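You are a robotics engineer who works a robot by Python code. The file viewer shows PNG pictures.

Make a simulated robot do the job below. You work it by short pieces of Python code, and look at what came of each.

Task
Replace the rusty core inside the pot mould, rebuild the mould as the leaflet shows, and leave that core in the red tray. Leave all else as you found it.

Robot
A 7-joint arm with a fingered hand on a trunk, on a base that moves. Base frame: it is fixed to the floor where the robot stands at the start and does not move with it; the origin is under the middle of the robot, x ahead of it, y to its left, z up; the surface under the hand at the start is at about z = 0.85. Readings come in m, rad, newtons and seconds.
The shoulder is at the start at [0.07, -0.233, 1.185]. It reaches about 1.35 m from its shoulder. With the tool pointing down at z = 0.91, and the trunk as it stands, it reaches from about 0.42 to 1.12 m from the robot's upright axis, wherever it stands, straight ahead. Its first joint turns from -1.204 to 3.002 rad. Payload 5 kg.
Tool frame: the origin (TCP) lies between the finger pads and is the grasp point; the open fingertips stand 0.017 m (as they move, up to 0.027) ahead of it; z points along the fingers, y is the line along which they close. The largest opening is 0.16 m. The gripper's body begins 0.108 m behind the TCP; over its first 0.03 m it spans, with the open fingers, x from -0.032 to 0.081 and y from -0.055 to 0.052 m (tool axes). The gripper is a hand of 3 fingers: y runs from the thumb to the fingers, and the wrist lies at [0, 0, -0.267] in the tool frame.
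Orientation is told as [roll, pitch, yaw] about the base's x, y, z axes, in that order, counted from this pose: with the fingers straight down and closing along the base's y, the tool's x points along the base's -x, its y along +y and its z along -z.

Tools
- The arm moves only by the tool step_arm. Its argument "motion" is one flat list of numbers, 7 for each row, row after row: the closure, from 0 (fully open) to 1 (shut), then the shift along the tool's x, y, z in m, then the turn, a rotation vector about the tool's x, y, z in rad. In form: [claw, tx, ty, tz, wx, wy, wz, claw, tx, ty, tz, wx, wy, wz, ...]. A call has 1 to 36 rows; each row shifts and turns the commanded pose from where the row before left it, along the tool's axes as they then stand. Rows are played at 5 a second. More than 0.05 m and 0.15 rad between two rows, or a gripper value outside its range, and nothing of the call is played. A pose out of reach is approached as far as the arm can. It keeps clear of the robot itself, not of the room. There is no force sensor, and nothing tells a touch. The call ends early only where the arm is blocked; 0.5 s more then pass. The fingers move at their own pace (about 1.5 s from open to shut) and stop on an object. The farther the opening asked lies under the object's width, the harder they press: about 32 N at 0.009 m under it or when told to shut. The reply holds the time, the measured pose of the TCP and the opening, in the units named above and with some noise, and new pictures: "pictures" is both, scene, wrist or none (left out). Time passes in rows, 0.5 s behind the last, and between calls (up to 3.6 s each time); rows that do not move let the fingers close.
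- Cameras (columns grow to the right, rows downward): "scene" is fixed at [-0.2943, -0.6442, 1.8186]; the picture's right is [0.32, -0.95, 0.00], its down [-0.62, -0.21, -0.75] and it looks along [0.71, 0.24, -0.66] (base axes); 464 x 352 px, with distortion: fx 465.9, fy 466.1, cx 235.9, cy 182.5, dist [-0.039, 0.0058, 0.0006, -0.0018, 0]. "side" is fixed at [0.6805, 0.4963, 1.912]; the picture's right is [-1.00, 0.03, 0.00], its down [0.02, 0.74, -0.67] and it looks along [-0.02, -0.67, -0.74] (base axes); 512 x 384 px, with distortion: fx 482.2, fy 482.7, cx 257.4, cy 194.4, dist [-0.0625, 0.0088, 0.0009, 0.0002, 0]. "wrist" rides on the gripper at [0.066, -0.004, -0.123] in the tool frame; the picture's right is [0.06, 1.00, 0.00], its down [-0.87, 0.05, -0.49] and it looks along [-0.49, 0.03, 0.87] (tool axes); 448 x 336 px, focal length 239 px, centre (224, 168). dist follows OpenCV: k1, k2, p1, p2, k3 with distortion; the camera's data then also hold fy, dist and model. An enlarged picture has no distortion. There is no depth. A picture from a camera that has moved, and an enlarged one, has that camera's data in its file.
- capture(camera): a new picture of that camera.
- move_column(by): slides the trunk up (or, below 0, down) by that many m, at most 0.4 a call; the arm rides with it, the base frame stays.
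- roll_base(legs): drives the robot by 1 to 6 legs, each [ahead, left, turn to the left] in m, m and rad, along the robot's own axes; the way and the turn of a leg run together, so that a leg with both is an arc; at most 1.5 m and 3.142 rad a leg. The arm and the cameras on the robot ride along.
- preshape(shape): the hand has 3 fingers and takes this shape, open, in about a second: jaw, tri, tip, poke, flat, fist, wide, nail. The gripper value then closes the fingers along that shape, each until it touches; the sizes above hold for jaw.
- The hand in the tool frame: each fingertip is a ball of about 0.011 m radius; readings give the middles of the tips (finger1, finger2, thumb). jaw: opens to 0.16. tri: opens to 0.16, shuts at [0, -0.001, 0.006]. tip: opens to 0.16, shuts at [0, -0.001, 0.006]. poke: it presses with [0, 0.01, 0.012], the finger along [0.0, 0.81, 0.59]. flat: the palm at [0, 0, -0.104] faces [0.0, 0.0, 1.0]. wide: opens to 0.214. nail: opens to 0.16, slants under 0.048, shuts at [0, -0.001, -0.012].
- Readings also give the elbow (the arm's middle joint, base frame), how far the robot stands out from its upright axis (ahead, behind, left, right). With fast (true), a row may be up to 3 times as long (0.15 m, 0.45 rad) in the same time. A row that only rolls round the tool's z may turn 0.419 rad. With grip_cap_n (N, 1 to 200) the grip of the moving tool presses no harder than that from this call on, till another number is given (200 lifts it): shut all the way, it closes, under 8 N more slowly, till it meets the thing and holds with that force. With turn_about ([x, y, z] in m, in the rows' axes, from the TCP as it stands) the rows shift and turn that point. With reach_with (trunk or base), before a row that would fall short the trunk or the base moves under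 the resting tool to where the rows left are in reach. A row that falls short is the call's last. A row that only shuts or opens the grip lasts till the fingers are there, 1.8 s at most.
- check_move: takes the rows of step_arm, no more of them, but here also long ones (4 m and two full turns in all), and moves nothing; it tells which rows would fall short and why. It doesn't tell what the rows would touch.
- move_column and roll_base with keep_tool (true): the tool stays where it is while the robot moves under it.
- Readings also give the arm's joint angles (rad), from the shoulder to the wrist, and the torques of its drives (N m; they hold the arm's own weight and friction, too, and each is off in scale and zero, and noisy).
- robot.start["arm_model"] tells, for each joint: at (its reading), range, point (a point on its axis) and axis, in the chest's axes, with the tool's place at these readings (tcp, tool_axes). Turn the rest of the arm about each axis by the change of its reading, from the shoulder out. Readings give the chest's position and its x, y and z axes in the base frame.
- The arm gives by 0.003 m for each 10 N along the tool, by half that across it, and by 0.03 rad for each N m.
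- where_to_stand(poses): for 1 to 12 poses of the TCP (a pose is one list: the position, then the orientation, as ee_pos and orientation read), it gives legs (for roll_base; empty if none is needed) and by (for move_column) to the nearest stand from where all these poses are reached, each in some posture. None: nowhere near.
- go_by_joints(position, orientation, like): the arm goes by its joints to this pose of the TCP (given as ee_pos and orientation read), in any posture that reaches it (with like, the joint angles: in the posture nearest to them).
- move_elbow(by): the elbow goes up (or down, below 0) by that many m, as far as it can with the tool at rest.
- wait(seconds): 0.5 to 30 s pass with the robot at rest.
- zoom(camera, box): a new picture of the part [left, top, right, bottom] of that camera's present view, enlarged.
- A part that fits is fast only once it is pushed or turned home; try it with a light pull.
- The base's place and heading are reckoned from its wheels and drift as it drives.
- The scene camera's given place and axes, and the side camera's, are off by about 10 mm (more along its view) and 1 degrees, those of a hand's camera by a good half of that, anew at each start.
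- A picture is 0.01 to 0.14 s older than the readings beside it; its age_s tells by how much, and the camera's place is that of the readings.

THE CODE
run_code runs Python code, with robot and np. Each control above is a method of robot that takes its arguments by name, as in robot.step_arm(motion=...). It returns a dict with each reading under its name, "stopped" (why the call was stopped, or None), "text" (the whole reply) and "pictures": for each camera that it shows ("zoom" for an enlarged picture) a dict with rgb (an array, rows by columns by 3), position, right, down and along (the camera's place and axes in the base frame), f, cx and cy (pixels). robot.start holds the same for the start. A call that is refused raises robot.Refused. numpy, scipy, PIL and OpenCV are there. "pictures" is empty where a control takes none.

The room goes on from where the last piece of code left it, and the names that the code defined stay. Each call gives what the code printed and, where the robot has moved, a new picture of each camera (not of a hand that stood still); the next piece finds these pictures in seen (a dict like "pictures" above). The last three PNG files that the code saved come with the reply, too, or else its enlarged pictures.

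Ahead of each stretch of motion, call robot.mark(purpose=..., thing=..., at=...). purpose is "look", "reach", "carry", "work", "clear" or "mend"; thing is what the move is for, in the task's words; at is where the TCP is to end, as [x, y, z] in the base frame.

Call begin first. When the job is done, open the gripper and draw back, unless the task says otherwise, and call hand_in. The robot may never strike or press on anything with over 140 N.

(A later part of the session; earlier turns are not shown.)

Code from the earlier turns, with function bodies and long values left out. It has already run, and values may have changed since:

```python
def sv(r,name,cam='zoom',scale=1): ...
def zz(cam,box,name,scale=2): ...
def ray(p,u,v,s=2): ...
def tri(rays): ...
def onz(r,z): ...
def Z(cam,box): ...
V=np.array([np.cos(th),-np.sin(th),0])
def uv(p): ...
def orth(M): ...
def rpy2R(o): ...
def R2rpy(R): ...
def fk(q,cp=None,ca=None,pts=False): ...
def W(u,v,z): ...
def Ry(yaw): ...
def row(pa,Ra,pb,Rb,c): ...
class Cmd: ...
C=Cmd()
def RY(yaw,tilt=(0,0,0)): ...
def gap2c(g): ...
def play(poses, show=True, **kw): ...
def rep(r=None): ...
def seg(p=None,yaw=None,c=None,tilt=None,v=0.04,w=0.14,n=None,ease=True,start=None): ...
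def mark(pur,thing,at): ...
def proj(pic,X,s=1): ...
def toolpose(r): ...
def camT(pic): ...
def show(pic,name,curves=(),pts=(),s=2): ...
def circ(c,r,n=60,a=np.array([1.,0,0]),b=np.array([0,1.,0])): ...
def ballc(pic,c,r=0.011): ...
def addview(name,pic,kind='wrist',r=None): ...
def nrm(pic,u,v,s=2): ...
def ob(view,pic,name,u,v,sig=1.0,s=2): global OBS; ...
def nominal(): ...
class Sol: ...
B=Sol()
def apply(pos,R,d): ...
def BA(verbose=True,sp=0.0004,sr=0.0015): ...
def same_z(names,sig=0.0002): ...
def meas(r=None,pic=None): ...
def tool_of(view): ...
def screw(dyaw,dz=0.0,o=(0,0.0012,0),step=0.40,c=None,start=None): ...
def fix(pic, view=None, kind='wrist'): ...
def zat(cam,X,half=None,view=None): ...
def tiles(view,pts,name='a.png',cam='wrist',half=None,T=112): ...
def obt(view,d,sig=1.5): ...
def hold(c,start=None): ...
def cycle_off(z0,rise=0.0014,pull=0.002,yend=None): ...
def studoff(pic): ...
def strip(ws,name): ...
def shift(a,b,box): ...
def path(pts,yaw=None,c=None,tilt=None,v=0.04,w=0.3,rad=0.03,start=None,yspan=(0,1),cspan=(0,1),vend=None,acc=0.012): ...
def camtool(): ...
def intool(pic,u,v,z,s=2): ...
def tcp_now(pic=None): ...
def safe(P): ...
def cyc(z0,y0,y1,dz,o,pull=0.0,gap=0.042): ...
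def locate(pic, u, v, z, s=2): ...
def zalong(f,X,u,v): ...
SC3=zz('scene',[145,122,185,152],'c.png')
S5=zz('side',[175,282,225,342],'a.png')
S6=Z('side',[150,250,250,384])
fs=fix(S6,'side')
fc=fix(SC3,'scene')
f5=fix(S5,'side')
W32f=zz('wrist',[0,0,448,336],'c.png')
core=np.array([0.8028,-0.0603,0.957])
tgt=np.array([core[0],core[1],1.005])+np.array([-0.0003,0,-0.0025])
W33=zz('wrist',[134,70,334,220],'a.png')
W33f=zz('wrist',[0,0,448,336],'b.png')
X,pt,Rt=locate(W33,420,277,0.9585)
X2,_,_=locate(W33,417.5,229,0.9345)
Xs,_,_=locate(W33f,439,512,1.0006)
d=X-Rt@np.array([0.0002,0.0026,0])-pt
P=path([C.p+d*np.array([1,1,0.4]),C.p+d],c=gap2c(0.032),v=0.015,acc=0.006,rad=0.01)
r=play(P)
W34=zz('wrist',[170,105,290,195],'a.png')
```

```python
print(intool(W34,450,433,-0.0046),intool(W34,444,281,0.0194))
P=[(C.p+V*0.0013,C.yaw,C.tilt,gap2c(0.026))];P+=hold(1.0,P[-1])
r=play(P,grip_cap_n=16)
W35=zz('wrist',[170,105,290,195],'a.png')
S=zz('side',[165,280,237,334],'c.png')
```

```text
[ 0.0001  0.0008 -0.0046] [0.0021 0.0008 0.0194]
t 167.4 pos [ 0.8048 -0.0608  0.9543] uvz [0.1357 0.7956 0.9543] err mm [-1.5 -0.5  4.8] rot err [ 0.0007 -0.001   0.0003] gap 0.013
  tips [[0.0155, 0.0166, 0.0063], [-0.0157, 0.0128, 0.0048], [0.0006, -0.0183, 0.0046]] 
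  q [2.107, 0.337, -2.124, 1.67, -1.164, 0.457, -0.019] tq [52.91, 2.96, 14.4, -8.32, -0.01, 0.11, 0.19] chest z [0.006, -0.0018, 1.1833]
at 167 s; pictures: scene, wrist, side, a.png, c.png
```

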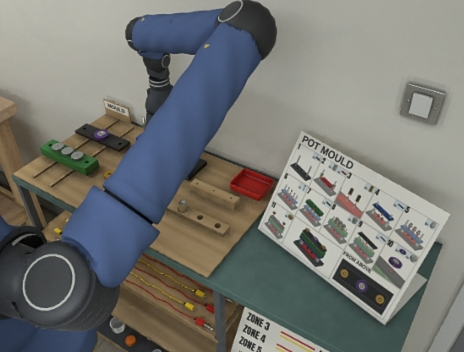

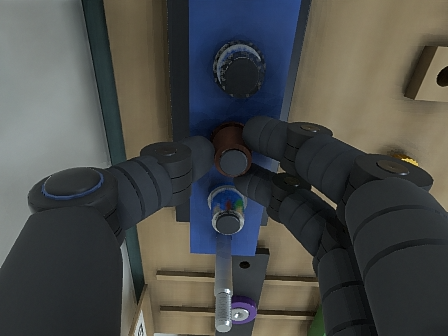

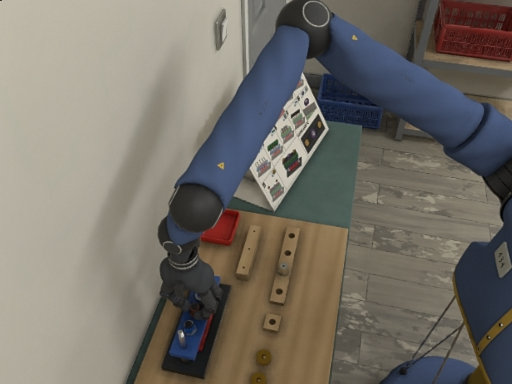

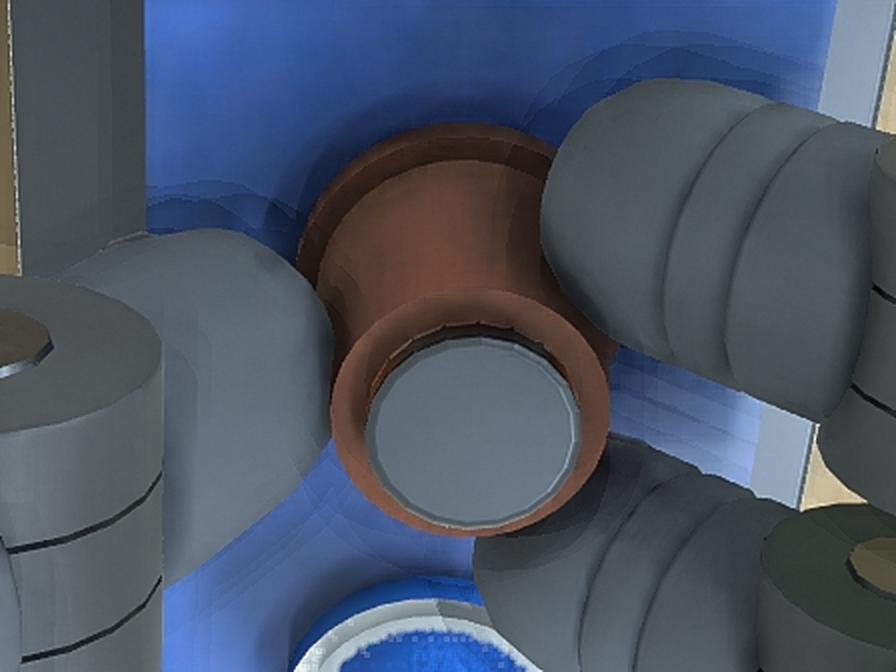

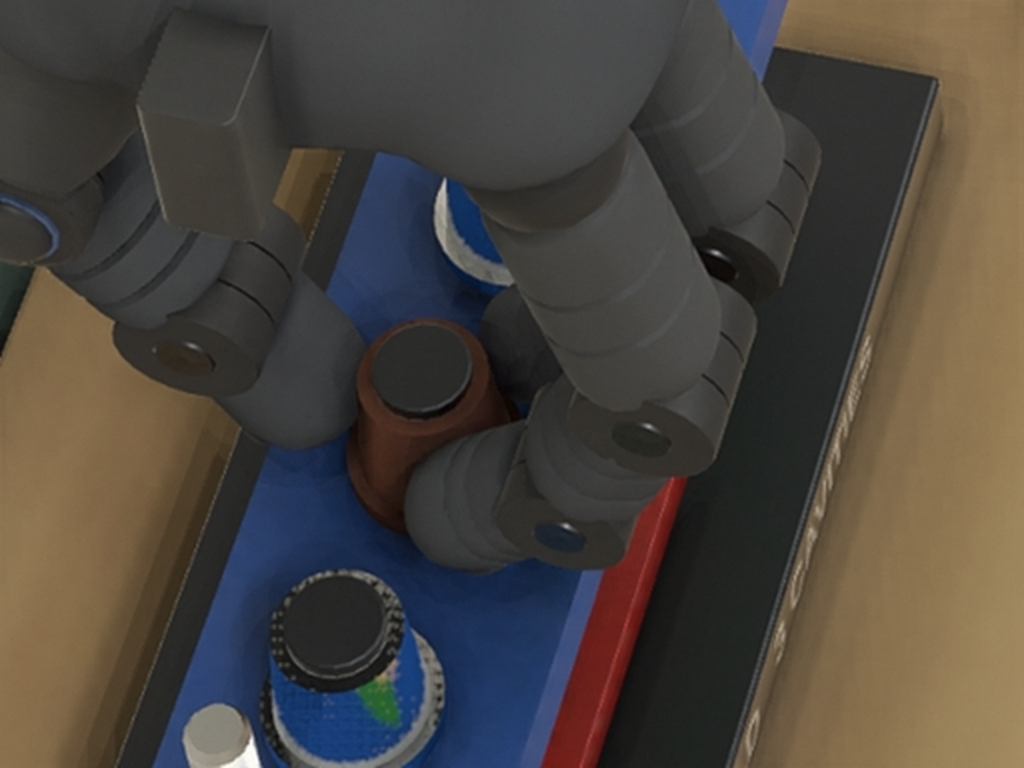

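```python
mark('carry','rusty core',[0.605,-0.141,0.897])
CORE_CMD=C.p.copy()
r=play(path([C.p+np.array([0,0,0.018])],v=0.005,acc=0.003))
W36=zz('wrist',[170,105,290,195],'a.png')
S=zz('side',[165,280,237,334],'c.png')
```

```text
t 168.9 pos [ 0.8059 -0.0598  0.9715] uvz [0.1369 0.7964 0.9715] err mm [-0.4  0.5  4. ] rot err [ 0.0007 -0.001   0.0003] gap 0.0103
  tips [[0.015, 0.0158, 0.0065], [-0.0144, 0.011, 0.0057], [0.0005, -0.018, 0.0045]] 
  q [2.124, 0.335, -2.115, 1.663, -1.18, 0.478, -0.03] tq [53.07, 1.09, 15.86, -8.38, 0.12, 0.04, 0.19] chest z [0.006, -0.0019, 1.1833]
at 169 s; pictures: scene, wrist, side, a.png, c.png
```

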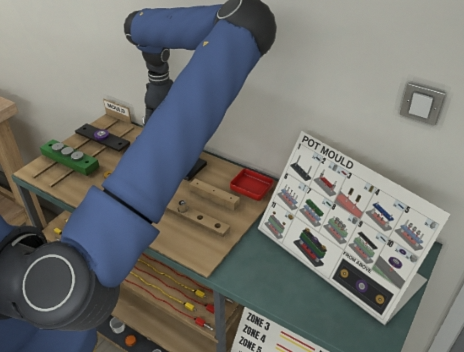

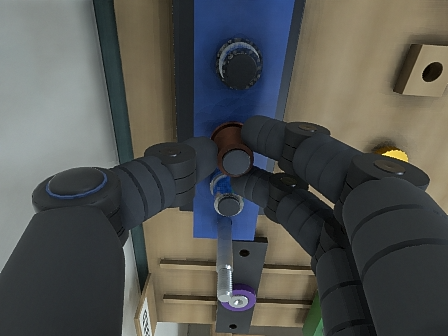

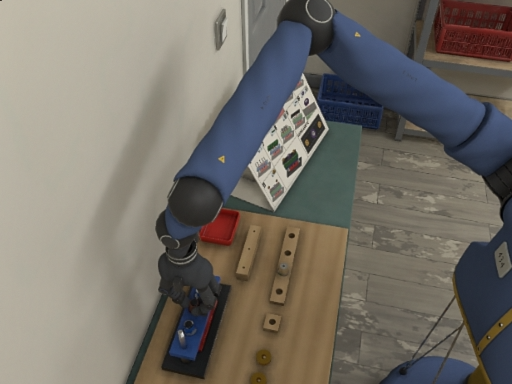

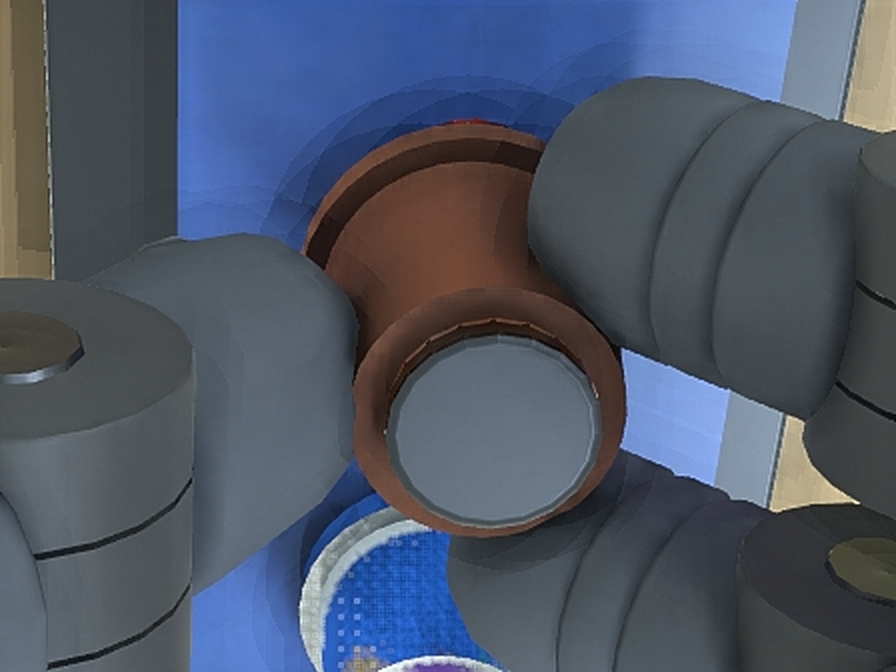

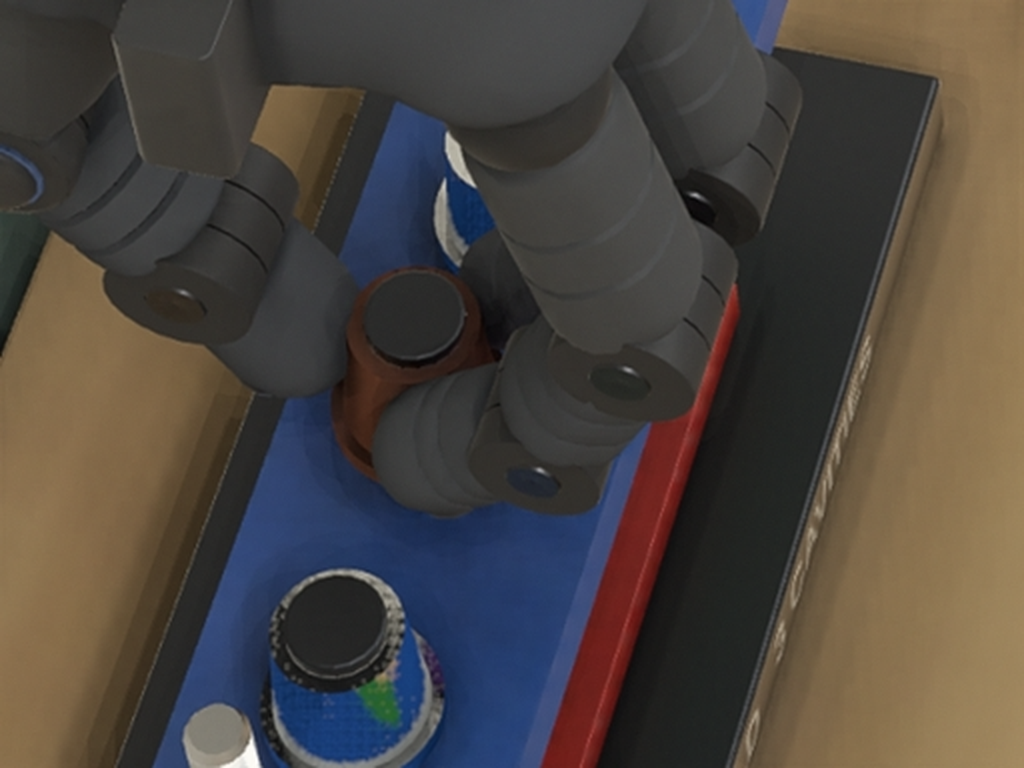

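```python
rk=B.X['rack4']
tgt=np.array([rk[0],rk[1],0.965])-Ry(C.yaw)@np.array([0.0015,0.002,0])+np.array([0.0005,-0.0005,-0.003])
P=path([C.p+np.array([0,0,0.042])],v=0.01,acc=0.005,vend=3)
P+=path([P[-1][0]+np.array([0,0,0.018]),[tgt[0],tgt[1],1.025],tgt],rad=0.035,v=0.03,acc=0.008,start=P[-1])
P=safe(P);print(len(P))
r=play(P)
W37=zz('wrist',[170,85,290,175],'a.png');addview('w37',W37,r=C.r)
S=zz('side',[250,230,322,310],'c.png')
Sc=zz('scene',[130,150,210,220],'b.png')
```

```text
19
t 173.1 pos [ 0.6068 -0.1403  0.9654] uvz [0.0107 0.6227 0.9654] err mm [-1.5  0.6  3.4] rot err [-0.0012 -0.0004  0.0003] gap 0.0103
  tips [[0.015, 0.0158, 0.0065], [-0.0144, 0.011, 0.0057], [0.0005, -0.018, 0.0045]] 
  q [2.217, 0.604, -2.059, 2.206, -1.189, 0.36, 0.234] tq [41.02, -3.08, 15.35, -5.9, 0.08, -0.11, 0.15] chest z [0.0046, -0.0035, 1.1846]
at 173 s; pictures: scene, wrist, side, a.png, c.png, b.png
```

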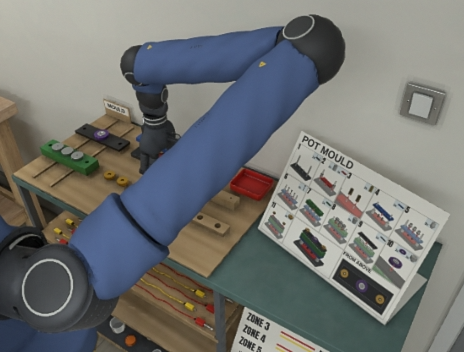

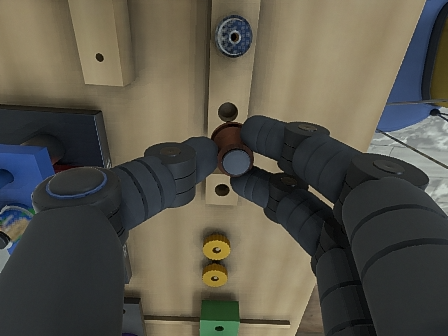

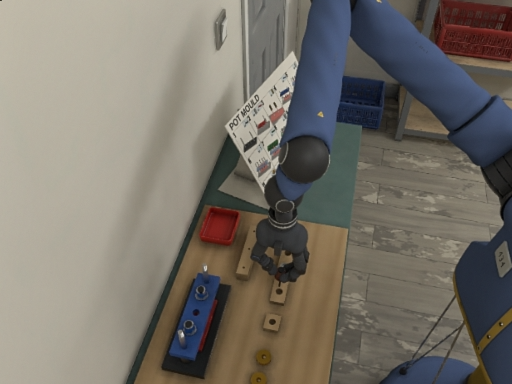

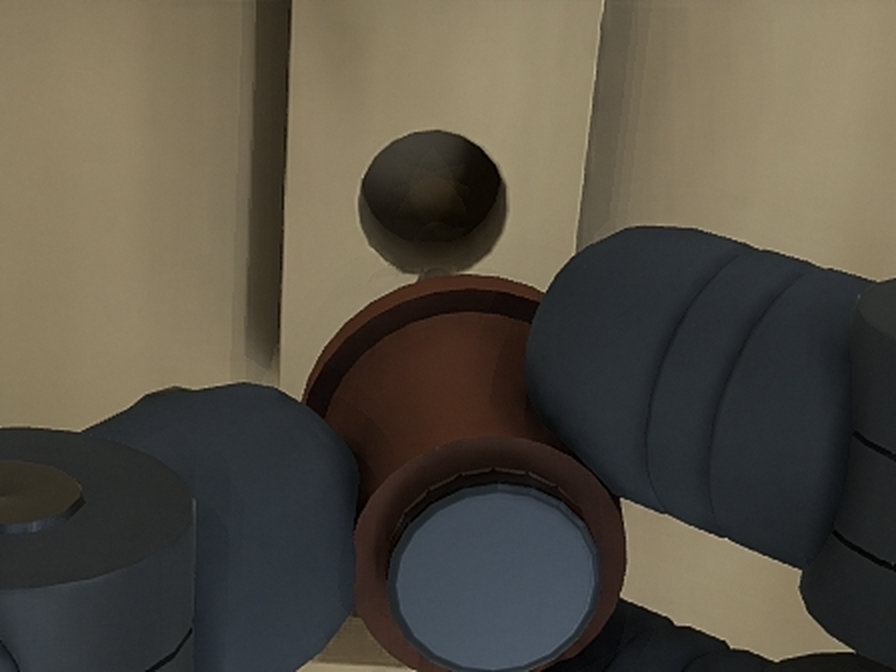

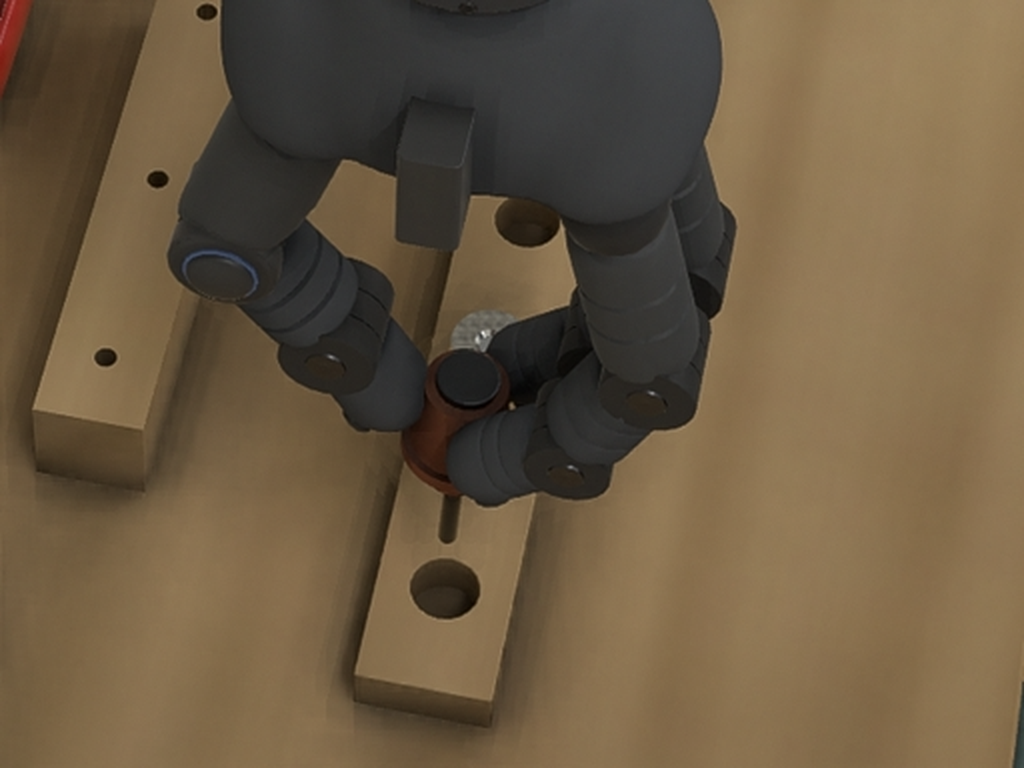

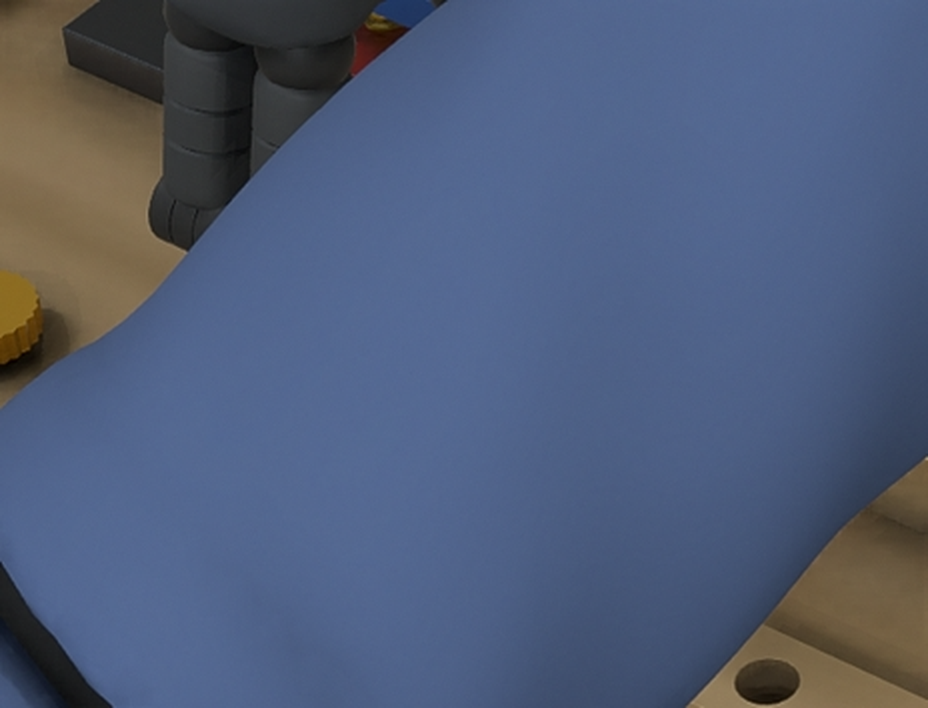

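```python
h=intool(W36,494,430,-0.0046);fl=intool(W36,469,280,0.0194);print(h,fl)
shank=fl+(fl-h)/0.024*0.012;print('shank',shank)
X,pt,Rt=locate(W37,433.5,201,0.8738);print('hole',X,pt,Rt.T@(X-pt))
fs=fix(S,'side');print('pin tip z',zalong(fs,pt+Rt@(fl+(fl-h)*2),447,539))
d=X-(pt+Rt@shank);d[2]=0.914-tcp_now()[2];print(d)
r=play(path([C.p+d*np.array([1,1,0.3]),C.p+d],v=0.009,acc=0.004,rad=0.006))
W38=zz('wrist',[170,105,290,195],'a.png')
S=zz('side',[245,250,317,310],'c.png')
```

```text
[ 0.0006  0.0041 -0.0046] [0.0023 0.0029 0.0194]
shank [0.0032 0.0023 0.0314]
hole [ 0.6046 -0.1415  0.8738] [ 0.606  -0.1403  0.9656] [0.0015 0.0012 0.0918]
pin tip z 0.8898925886992022
[ 0.0016  0.0013 -0.0515]
t 175.1 pos [ 0.6092 -0.142   0.9135] uvz [0.0096 0.6255 0.9135] err mm [-0.7 -2.4  3. ] rot err [ 0.0007 -0.001   0.0003] gap 0.0095
  tips [[0.015, 0.0158, 0.0065], [-0.0144, 0.011, 0.0057], [0.0005, -0.018, 0.0045]] 
  q [2.143, 0.593, -2.094, 2.208, -1.155, 0.265, 0.239] tq [43.21, -3.25, 15.21, -4.38, 0.16, -0.05, 0.19] chest z [0.0047, -0.0035, 1.1851]
at 175 s; pictures: scene, wrist, side, a.png, c.png
```

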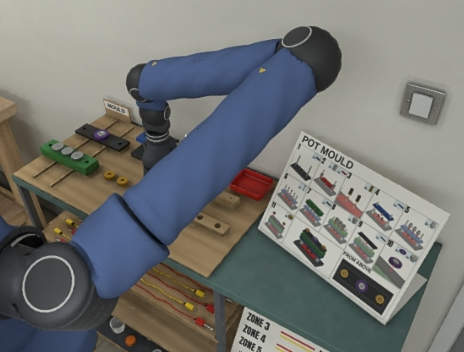

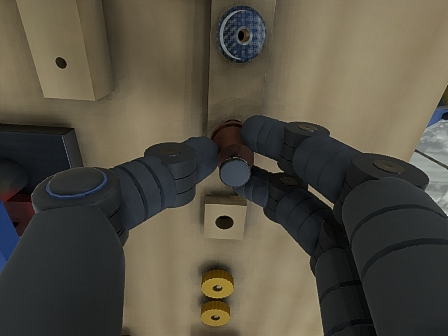

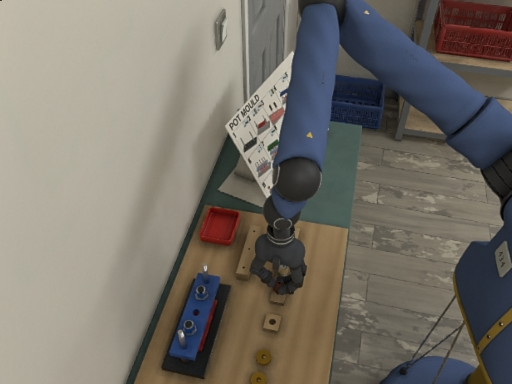

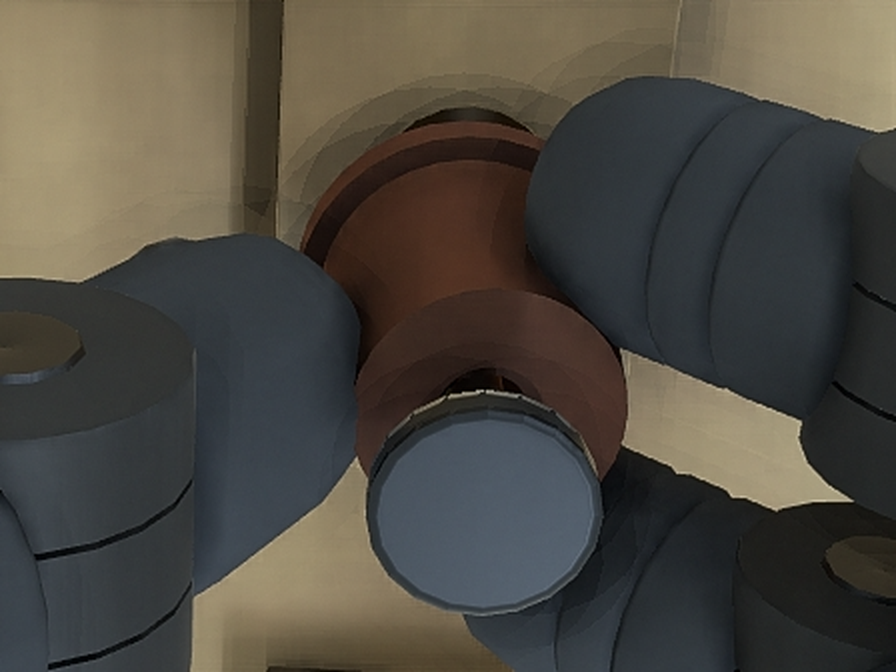

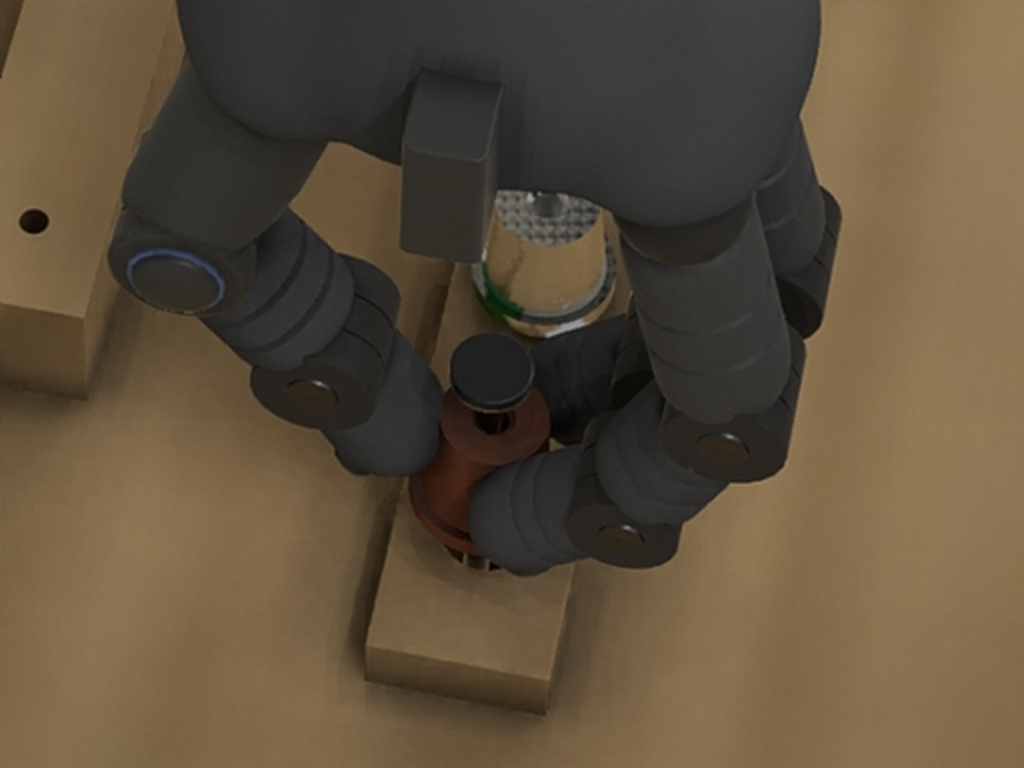

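```python
X,pt,Rt=locate(W38,468,107,0.8738);print('rim apex',Rt.T@(X-pt),pt)
for q in [(282,10),(277,220),(682,10),(668,80),(630,360)]:
    X,pt,Rt=locate(W38,*q,0.8738);print(q,Rt.T@(X-pt))
print(Rt.T@(B.X['rack4']-pt))
```

```text
rim apex [0.011  0.0028 0.0402] [ 0.61   -0.1401  0.914 ]
(282, 10) [ 0.0188 -0.0147  0.0402]
(277, 220) [-0.0013 -0.0146  0.0402]
(682, 10) [0.0212 0.0214 0.0402]
(668, 80) [0.0147 0.021  0.0402]
(630, 360) [-0.0139  0.0211  0.0402]
[0.0023 0.0041 0.0405]
at 175 s; pictures: none, as the robot has not moved
```

```python
d=Rt@np.array([-0.0009,0.0009,0]);d[2]=0.8958-tcp_now()[2];print(d)
r=play(path([C.p+d*np.array([1,1,0.3]),C.p+d],v=0.005,acc=0.003,rad=0.003))
W39=zz('wrist',[170,115,290,205],'a.png')
S=zz('side',[245,250,317,310],'c.png')
```

```text
[-0.0006  0.0011 -0.0179]
t 176.4 pos [ 0.6093 -0.1398  0.9064] uvz [0.0118 0.625  0.9064] err mm [ 0.  -1.3 13.8] rot err [-0.0017 -0.0024  0.0003] gap 0.0127
  tips [[0.0144, 0.0148, 0.0059], [-0.0151, 0.01, 0.0048], [0.0005, -0.018, 0.0045]] 
  q [2.136, 0.585, -2.105, 2.204, -1.143, 0.255, 0.239] tq [27.35, -5.71, 6.96, -2.3, 1.98, -0.27, 0.22] chest z [0.0012, -0.0038, 1.1838]
at 176 s; pictures: scene, wrist, side, a.png, c.png
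```

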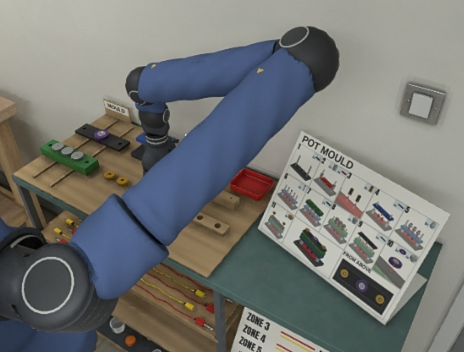

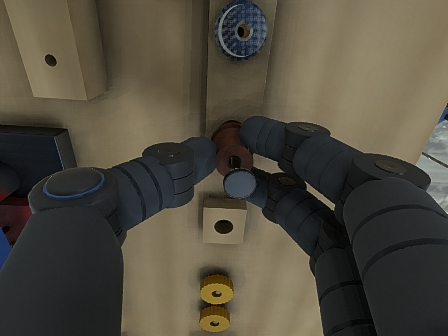

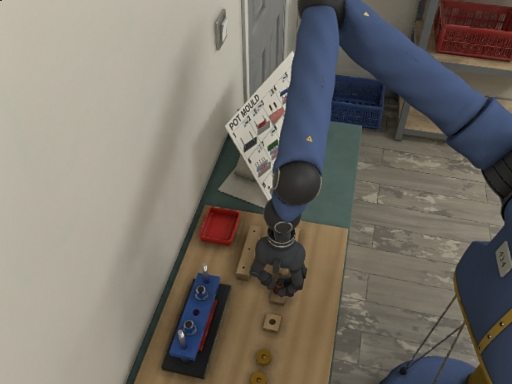

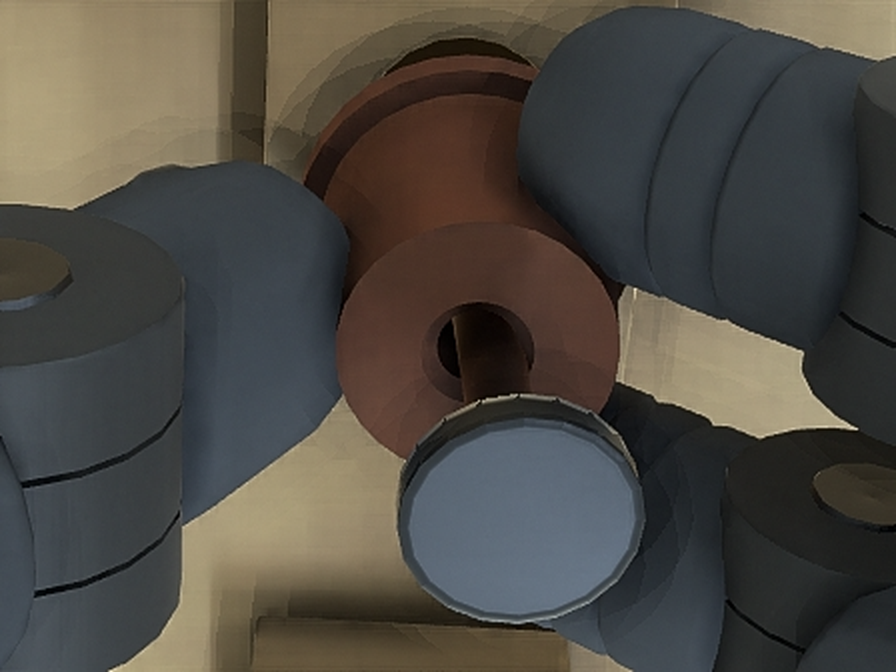

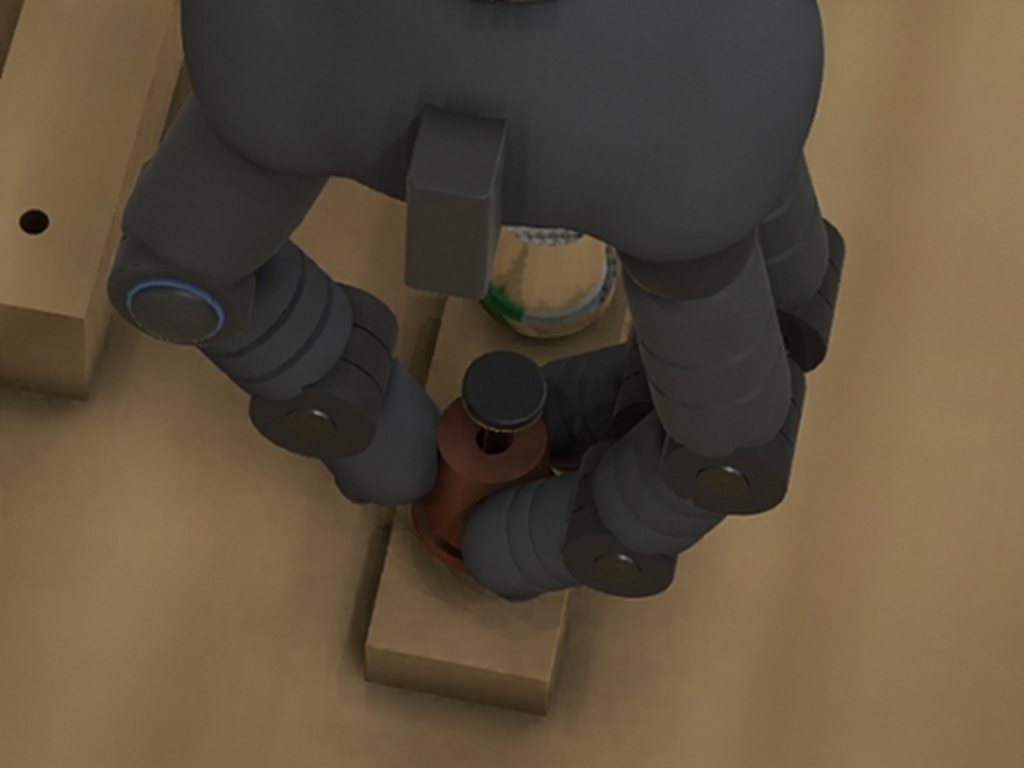

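```python
print('core when seated',intool(W35,470,411,-0.0022),'now',intool(W39,478,340,-0.0022),'rim',intool(W39,463,38,0.0326))
mark('mend','rusty core',[0.605,-0.141,0.897])
p1=C.p+np.array([0,0,0.0135]);p2=p1+Ry(C.yaw)@np.array([0.0023,-0.0006,0])
r=play([(C.p+np.array([0,0,0.007]),C.yaw,C.tilt,1.0),(p1,C.yaw,C.tilt,1.0),(p2,C.yaw,C.tilt,1.0)])
W40=zz('wrist',[170,105,290,195],'a.png')
S=zz('side',[245,250,317,310],'c.png')
```

```text
core when seated [ 0.0008  0.0024 -0.0022] now [ 0.0005  0.003  -0.0022] rim [0.0128 0.002  0.0326]
t 177.4 pos [ 0.6074 -0.1399  0.9101] uvz [0.0112 0.6232 0.9101] err mm [-1.9  1.   4. ] rot err [ 0.0007 -0.001   0.0003] gap 0.0106
  tips [[0.0147, 0.016, 0.0073], [-0.0146, 0.0125, 0.0052], [0.0005, -0.018, 0.0045]] 
  q [2.142, 0.592, -2.098, 2.211, -1.148, 0.26, 0.243] tq [44.25, -3.5, 15.71, -5.12, 0.01, 0.03, 0.05] chest z [0.0049, -0.0044, 1.1844]
at 178 s; pictures: scene, wrist, side, a.png, c.png
```

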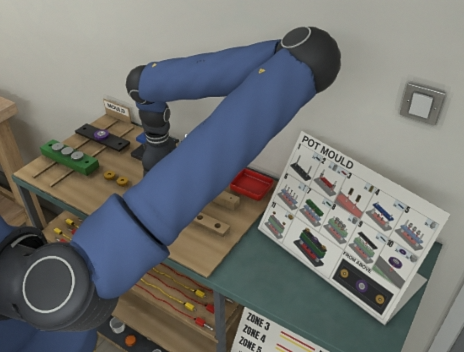

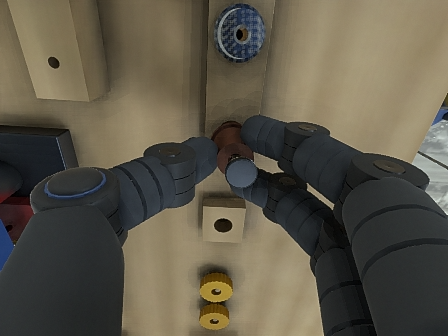

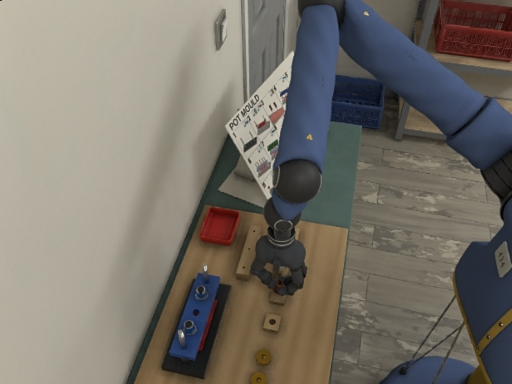

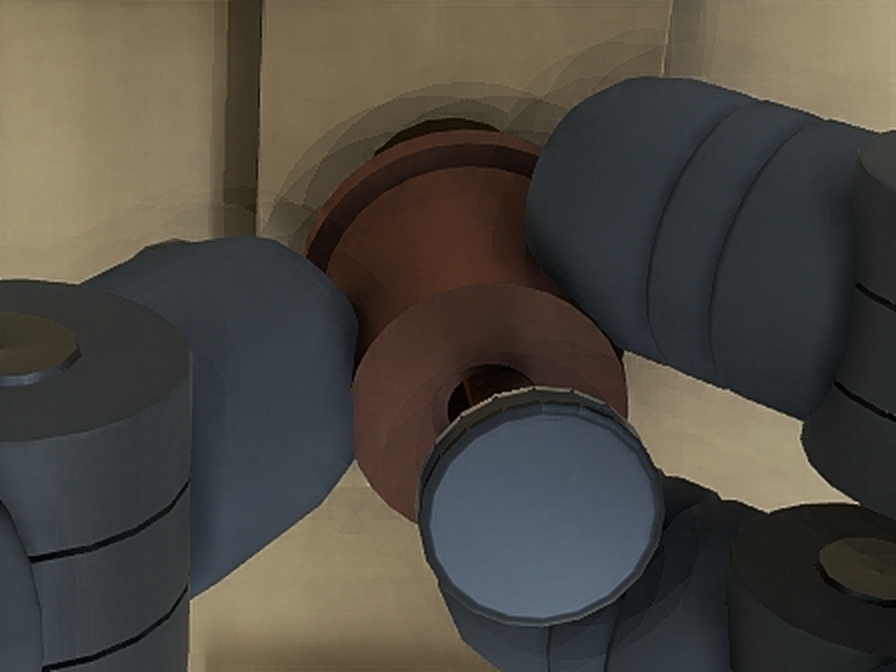

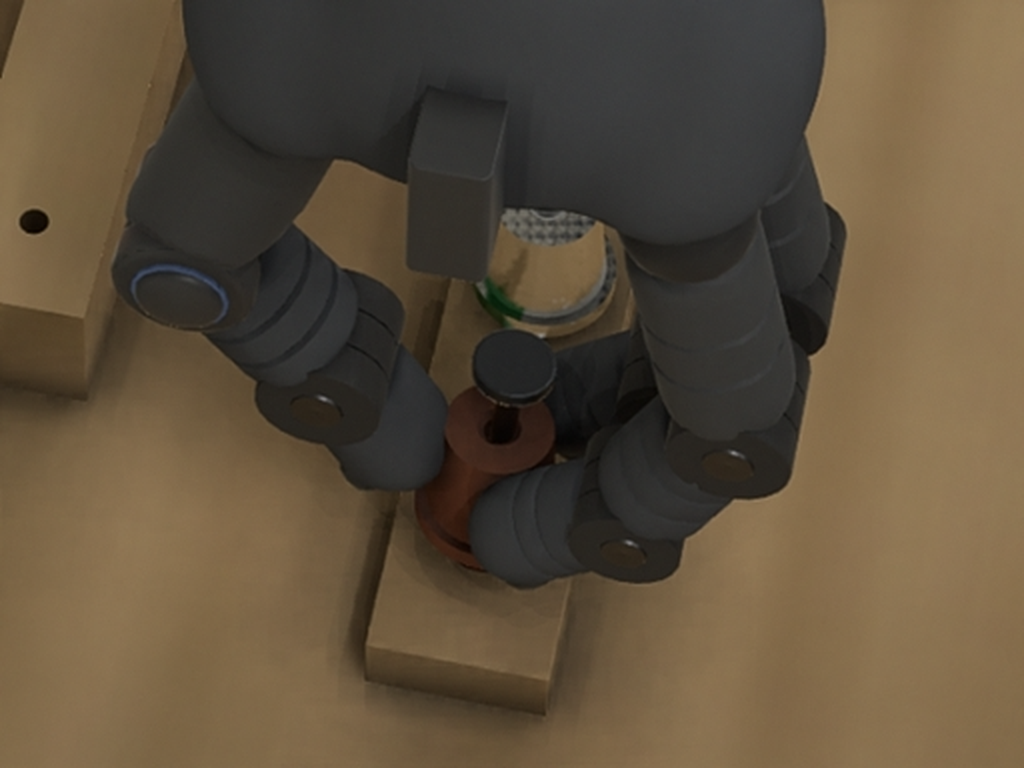

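```python
print('top',intool(W40,490,408,-0.0022),'rim',intool(W40,445,118,0.9101-0.8738),[intool(W40,*q,0.0363) for q in [(261,10),(257,220),(670,10),(661,75)]])
r=play([(C.p+Ry(C.yaw)@np.array([0.0022,-0.0022,0.001]),C.yaw,C.tilt,1.0)])
W41=zz('wrist',[170,105,290,195],'a.png')
S=zz('side',[245,250,317,310],'c.png')
```

```text
top [ 0.0012  0.0038 -0.0022] rim [0.011  0.0006 0.0363] [array([ 0.0198, -0.0164,  0.0363]), array([ 0.0001, -0.0162,  0.0363]), array([0.0221, 0.0197, 0.0363]), array([0.0162, 0.0197, 0.0363])]
t 178.2 pos [ 0.6097 -0.1419  0.9104] uvz [0.0098 0.6259 0.9104] err mm [-1.1  1.7  5.3] rot err [ 0.0007 -0.001  -0.0017] gap 0.0106
  tips [[0.0147, 0.016, 0.0073], [-0.0146, 0.0125, 0.0052], [0.0005, -0.018, 0.0045]] 
  q [2.142, 0.595, -2.1, 2.208, -1.15, 0.26, 0.234] tq [42.49, -2.76, 15.29, -5.18, -0.02, 0.05, 0.26] chest z [0.005, -0.0045, 1.1845]
at 178 s; pictures: scene, wrist, side, a.png, c.png
```

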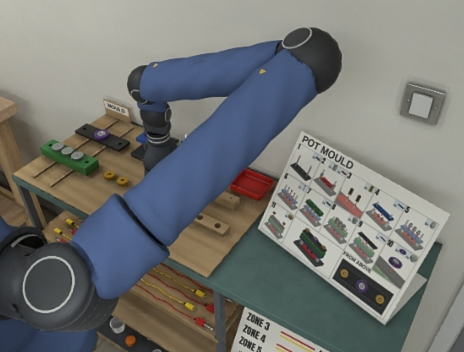

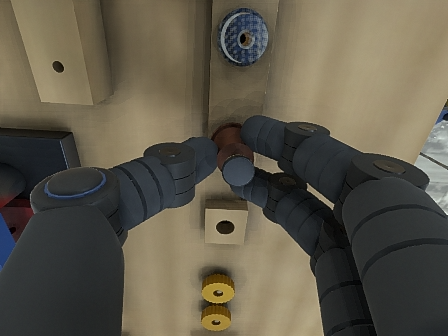

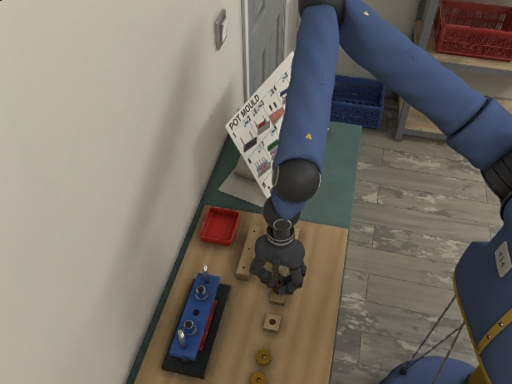

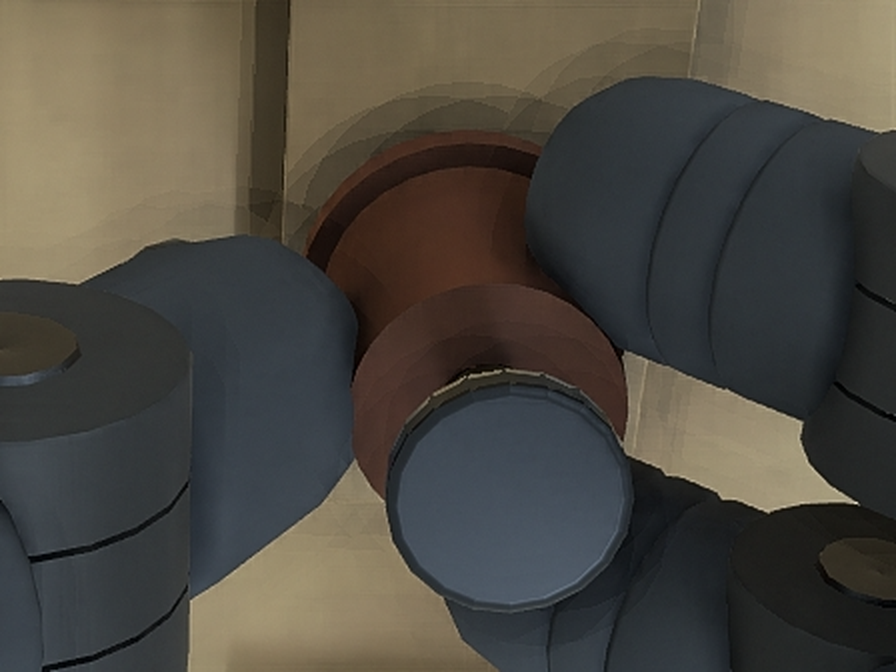

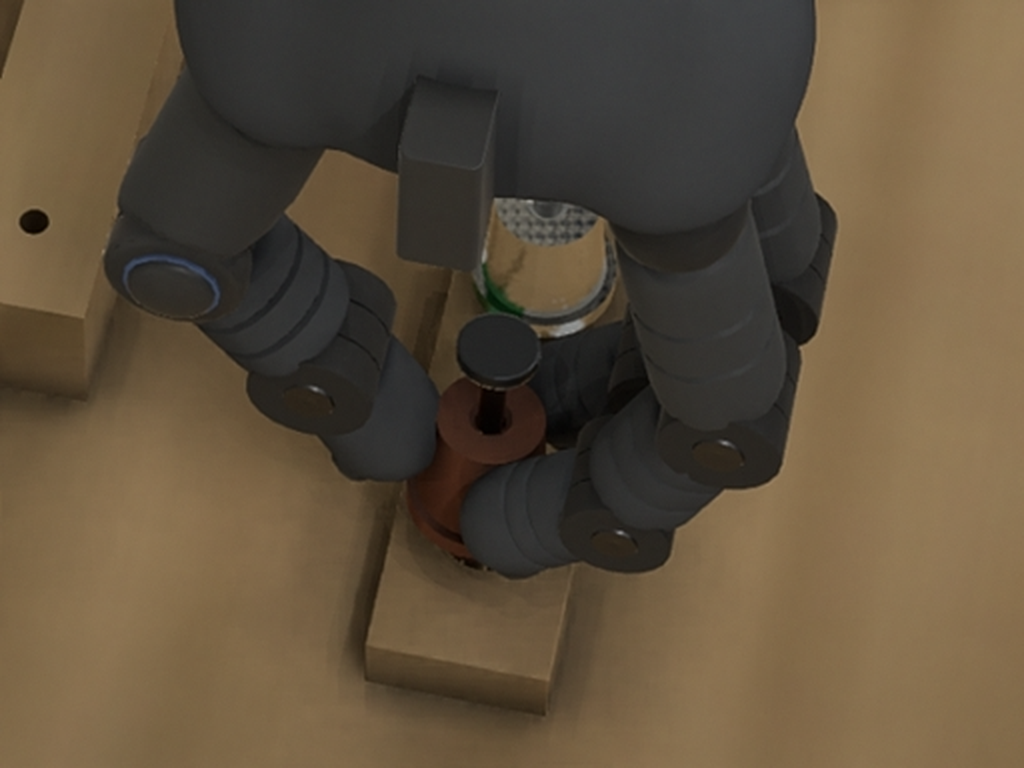

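```python
z0=tcp_now()[2]
r=play(path([C.p+np.array([0,0,-0.008])],v=0.004,acc=0.003))
z1=tcp_now()[2];print(z0,z1)
if z1<0.9042:
    r=play(path([C.p+np.array([0,0,0.8950-z1])],v=0.004,acc=0.003));print(tcp_now())
W42=zz('wrist',[170,125,290,215],'a.png')
S=zz('side',[245,250,317,310],'c.png')
```

```text
t 179.3 pos [ 0.6102 -0.1419  0.9019] uvz [0.0099 0.6264 0.9019] err mm [-0.6  1.7  4.8] rot err [0.001  0.     0.0003] gap 0.0108
  tips [[0.0147, 0.016, 0.0073], [-0.0152, 0.0116, 0.0053], [0.0005, -0.018, 0.0045]] 
  q [2.128, 0.593, -2.103, 2.204, -1.147, 0.248, 0.232] tq [43.32, -2.27, 13.79, -5.51, -0.12, -0.79, 0.29] chest z [0.0046, -0.0043, 1.1845]
0.9095394529121932 0.901862431395649
t 180.2 pos [ 0.609  -0.1419  0.8962] uvz [0.0096 0.6252 0.8962] err mm [-1.8  1.7  6. ] rot err [-0.0009  0.0005  0.0003] gap 0.0108
  tips [[0.0153, 0.0161, 0.0055], [-0.0154, 0.0124, 0.0051], [0.0005, -0.018, 0.0045]] 
  q [2.121, 0.592, -2.105, 2.204, -1.145, 0.239, 0.232] tq [41.62, -3.33, 12.41, -4.51, -0.18, -0.53, 0.19] chest z [0.0045, -0.0042, 1.1846]
[ 0.6096 -0.1419  0.8958]
at 180 s; pictures: scene, wrist, side, a.png, c.png
```

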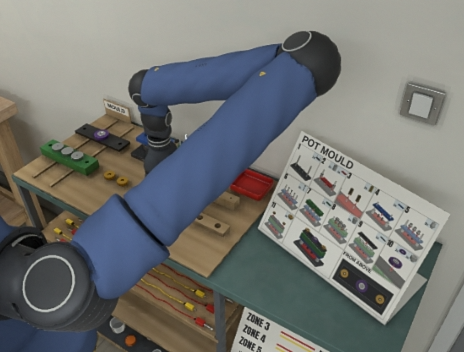

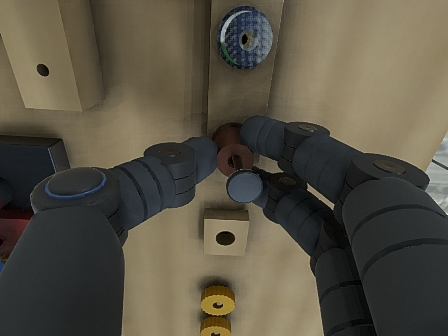

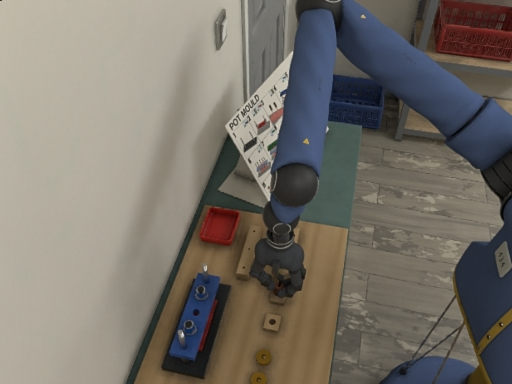

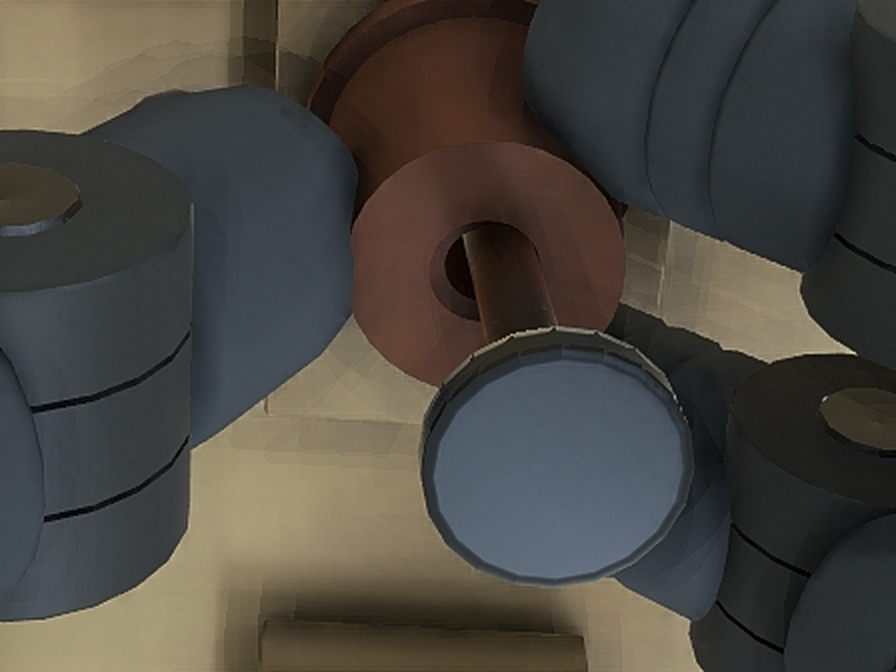

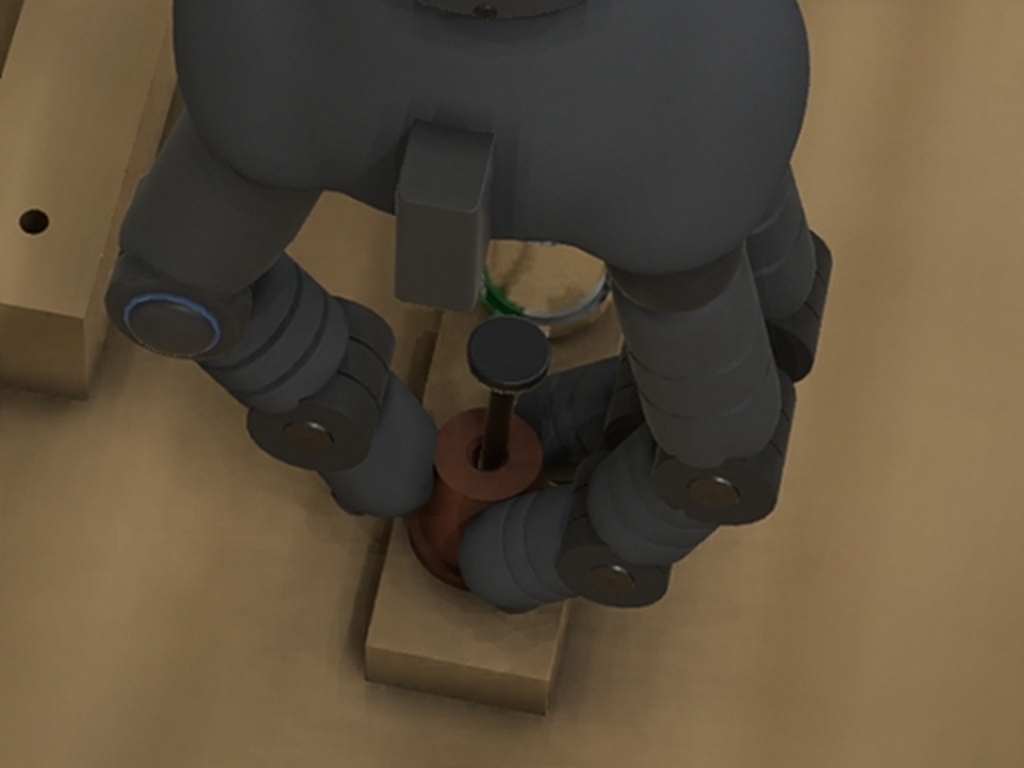

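```python
mark('clear','rusty core',C.p)
RUST_CMD=C.p.copy()
P=hold(gap2c(0.044))
nc=B.X['newcore'];rk=B.X['rack4']
tgt=C.p+np.array([*(nc-rk)[:2],0.004])+Ry(C.yaw)@np.array([-0.0003,0.0007,0])
r=play(P,show=False)
W43=zz('wrist',[170,125,290,215],'b.png')
mark('reach','new core',[nc[0],nc[1],0.897])
r=play(path([C.p+np.array([0,0,0.004])+(tgt-C.p)*0.15,tgt],v=0.015,acc=0.006,rad=0.005))
W44=zz('wrist',[170,105,290,195],'a.png')
S=zz('side',[245,240,317,310],'c.png')
```

```text
t 183.1 pos [ 0.5937 -0.2002  0.8978] uvz [-0.0506  0.6245  0.8978] err mm [-1.3  0.7  3.6] rot err [ 0.0007 -0.001   0.0003] gap 0.0455
  tips [[0.0148, 0.0326, 0.0061], [-0.0149, 0.0318, 0.0061], [0.0006, -0.034, 0.0046]] 
  q [2.164, 0.703, -2.154, 2.26, -1.161, 0.227, 0.164] tq [40.66, -6.42, 14.35, -4.14, 0.06, 0.14, 0.16] chest z [0.004, -0.0034, 1.184]
at 183 s; pictures: scene, wrist, side, b.png, a.png, c.png
```

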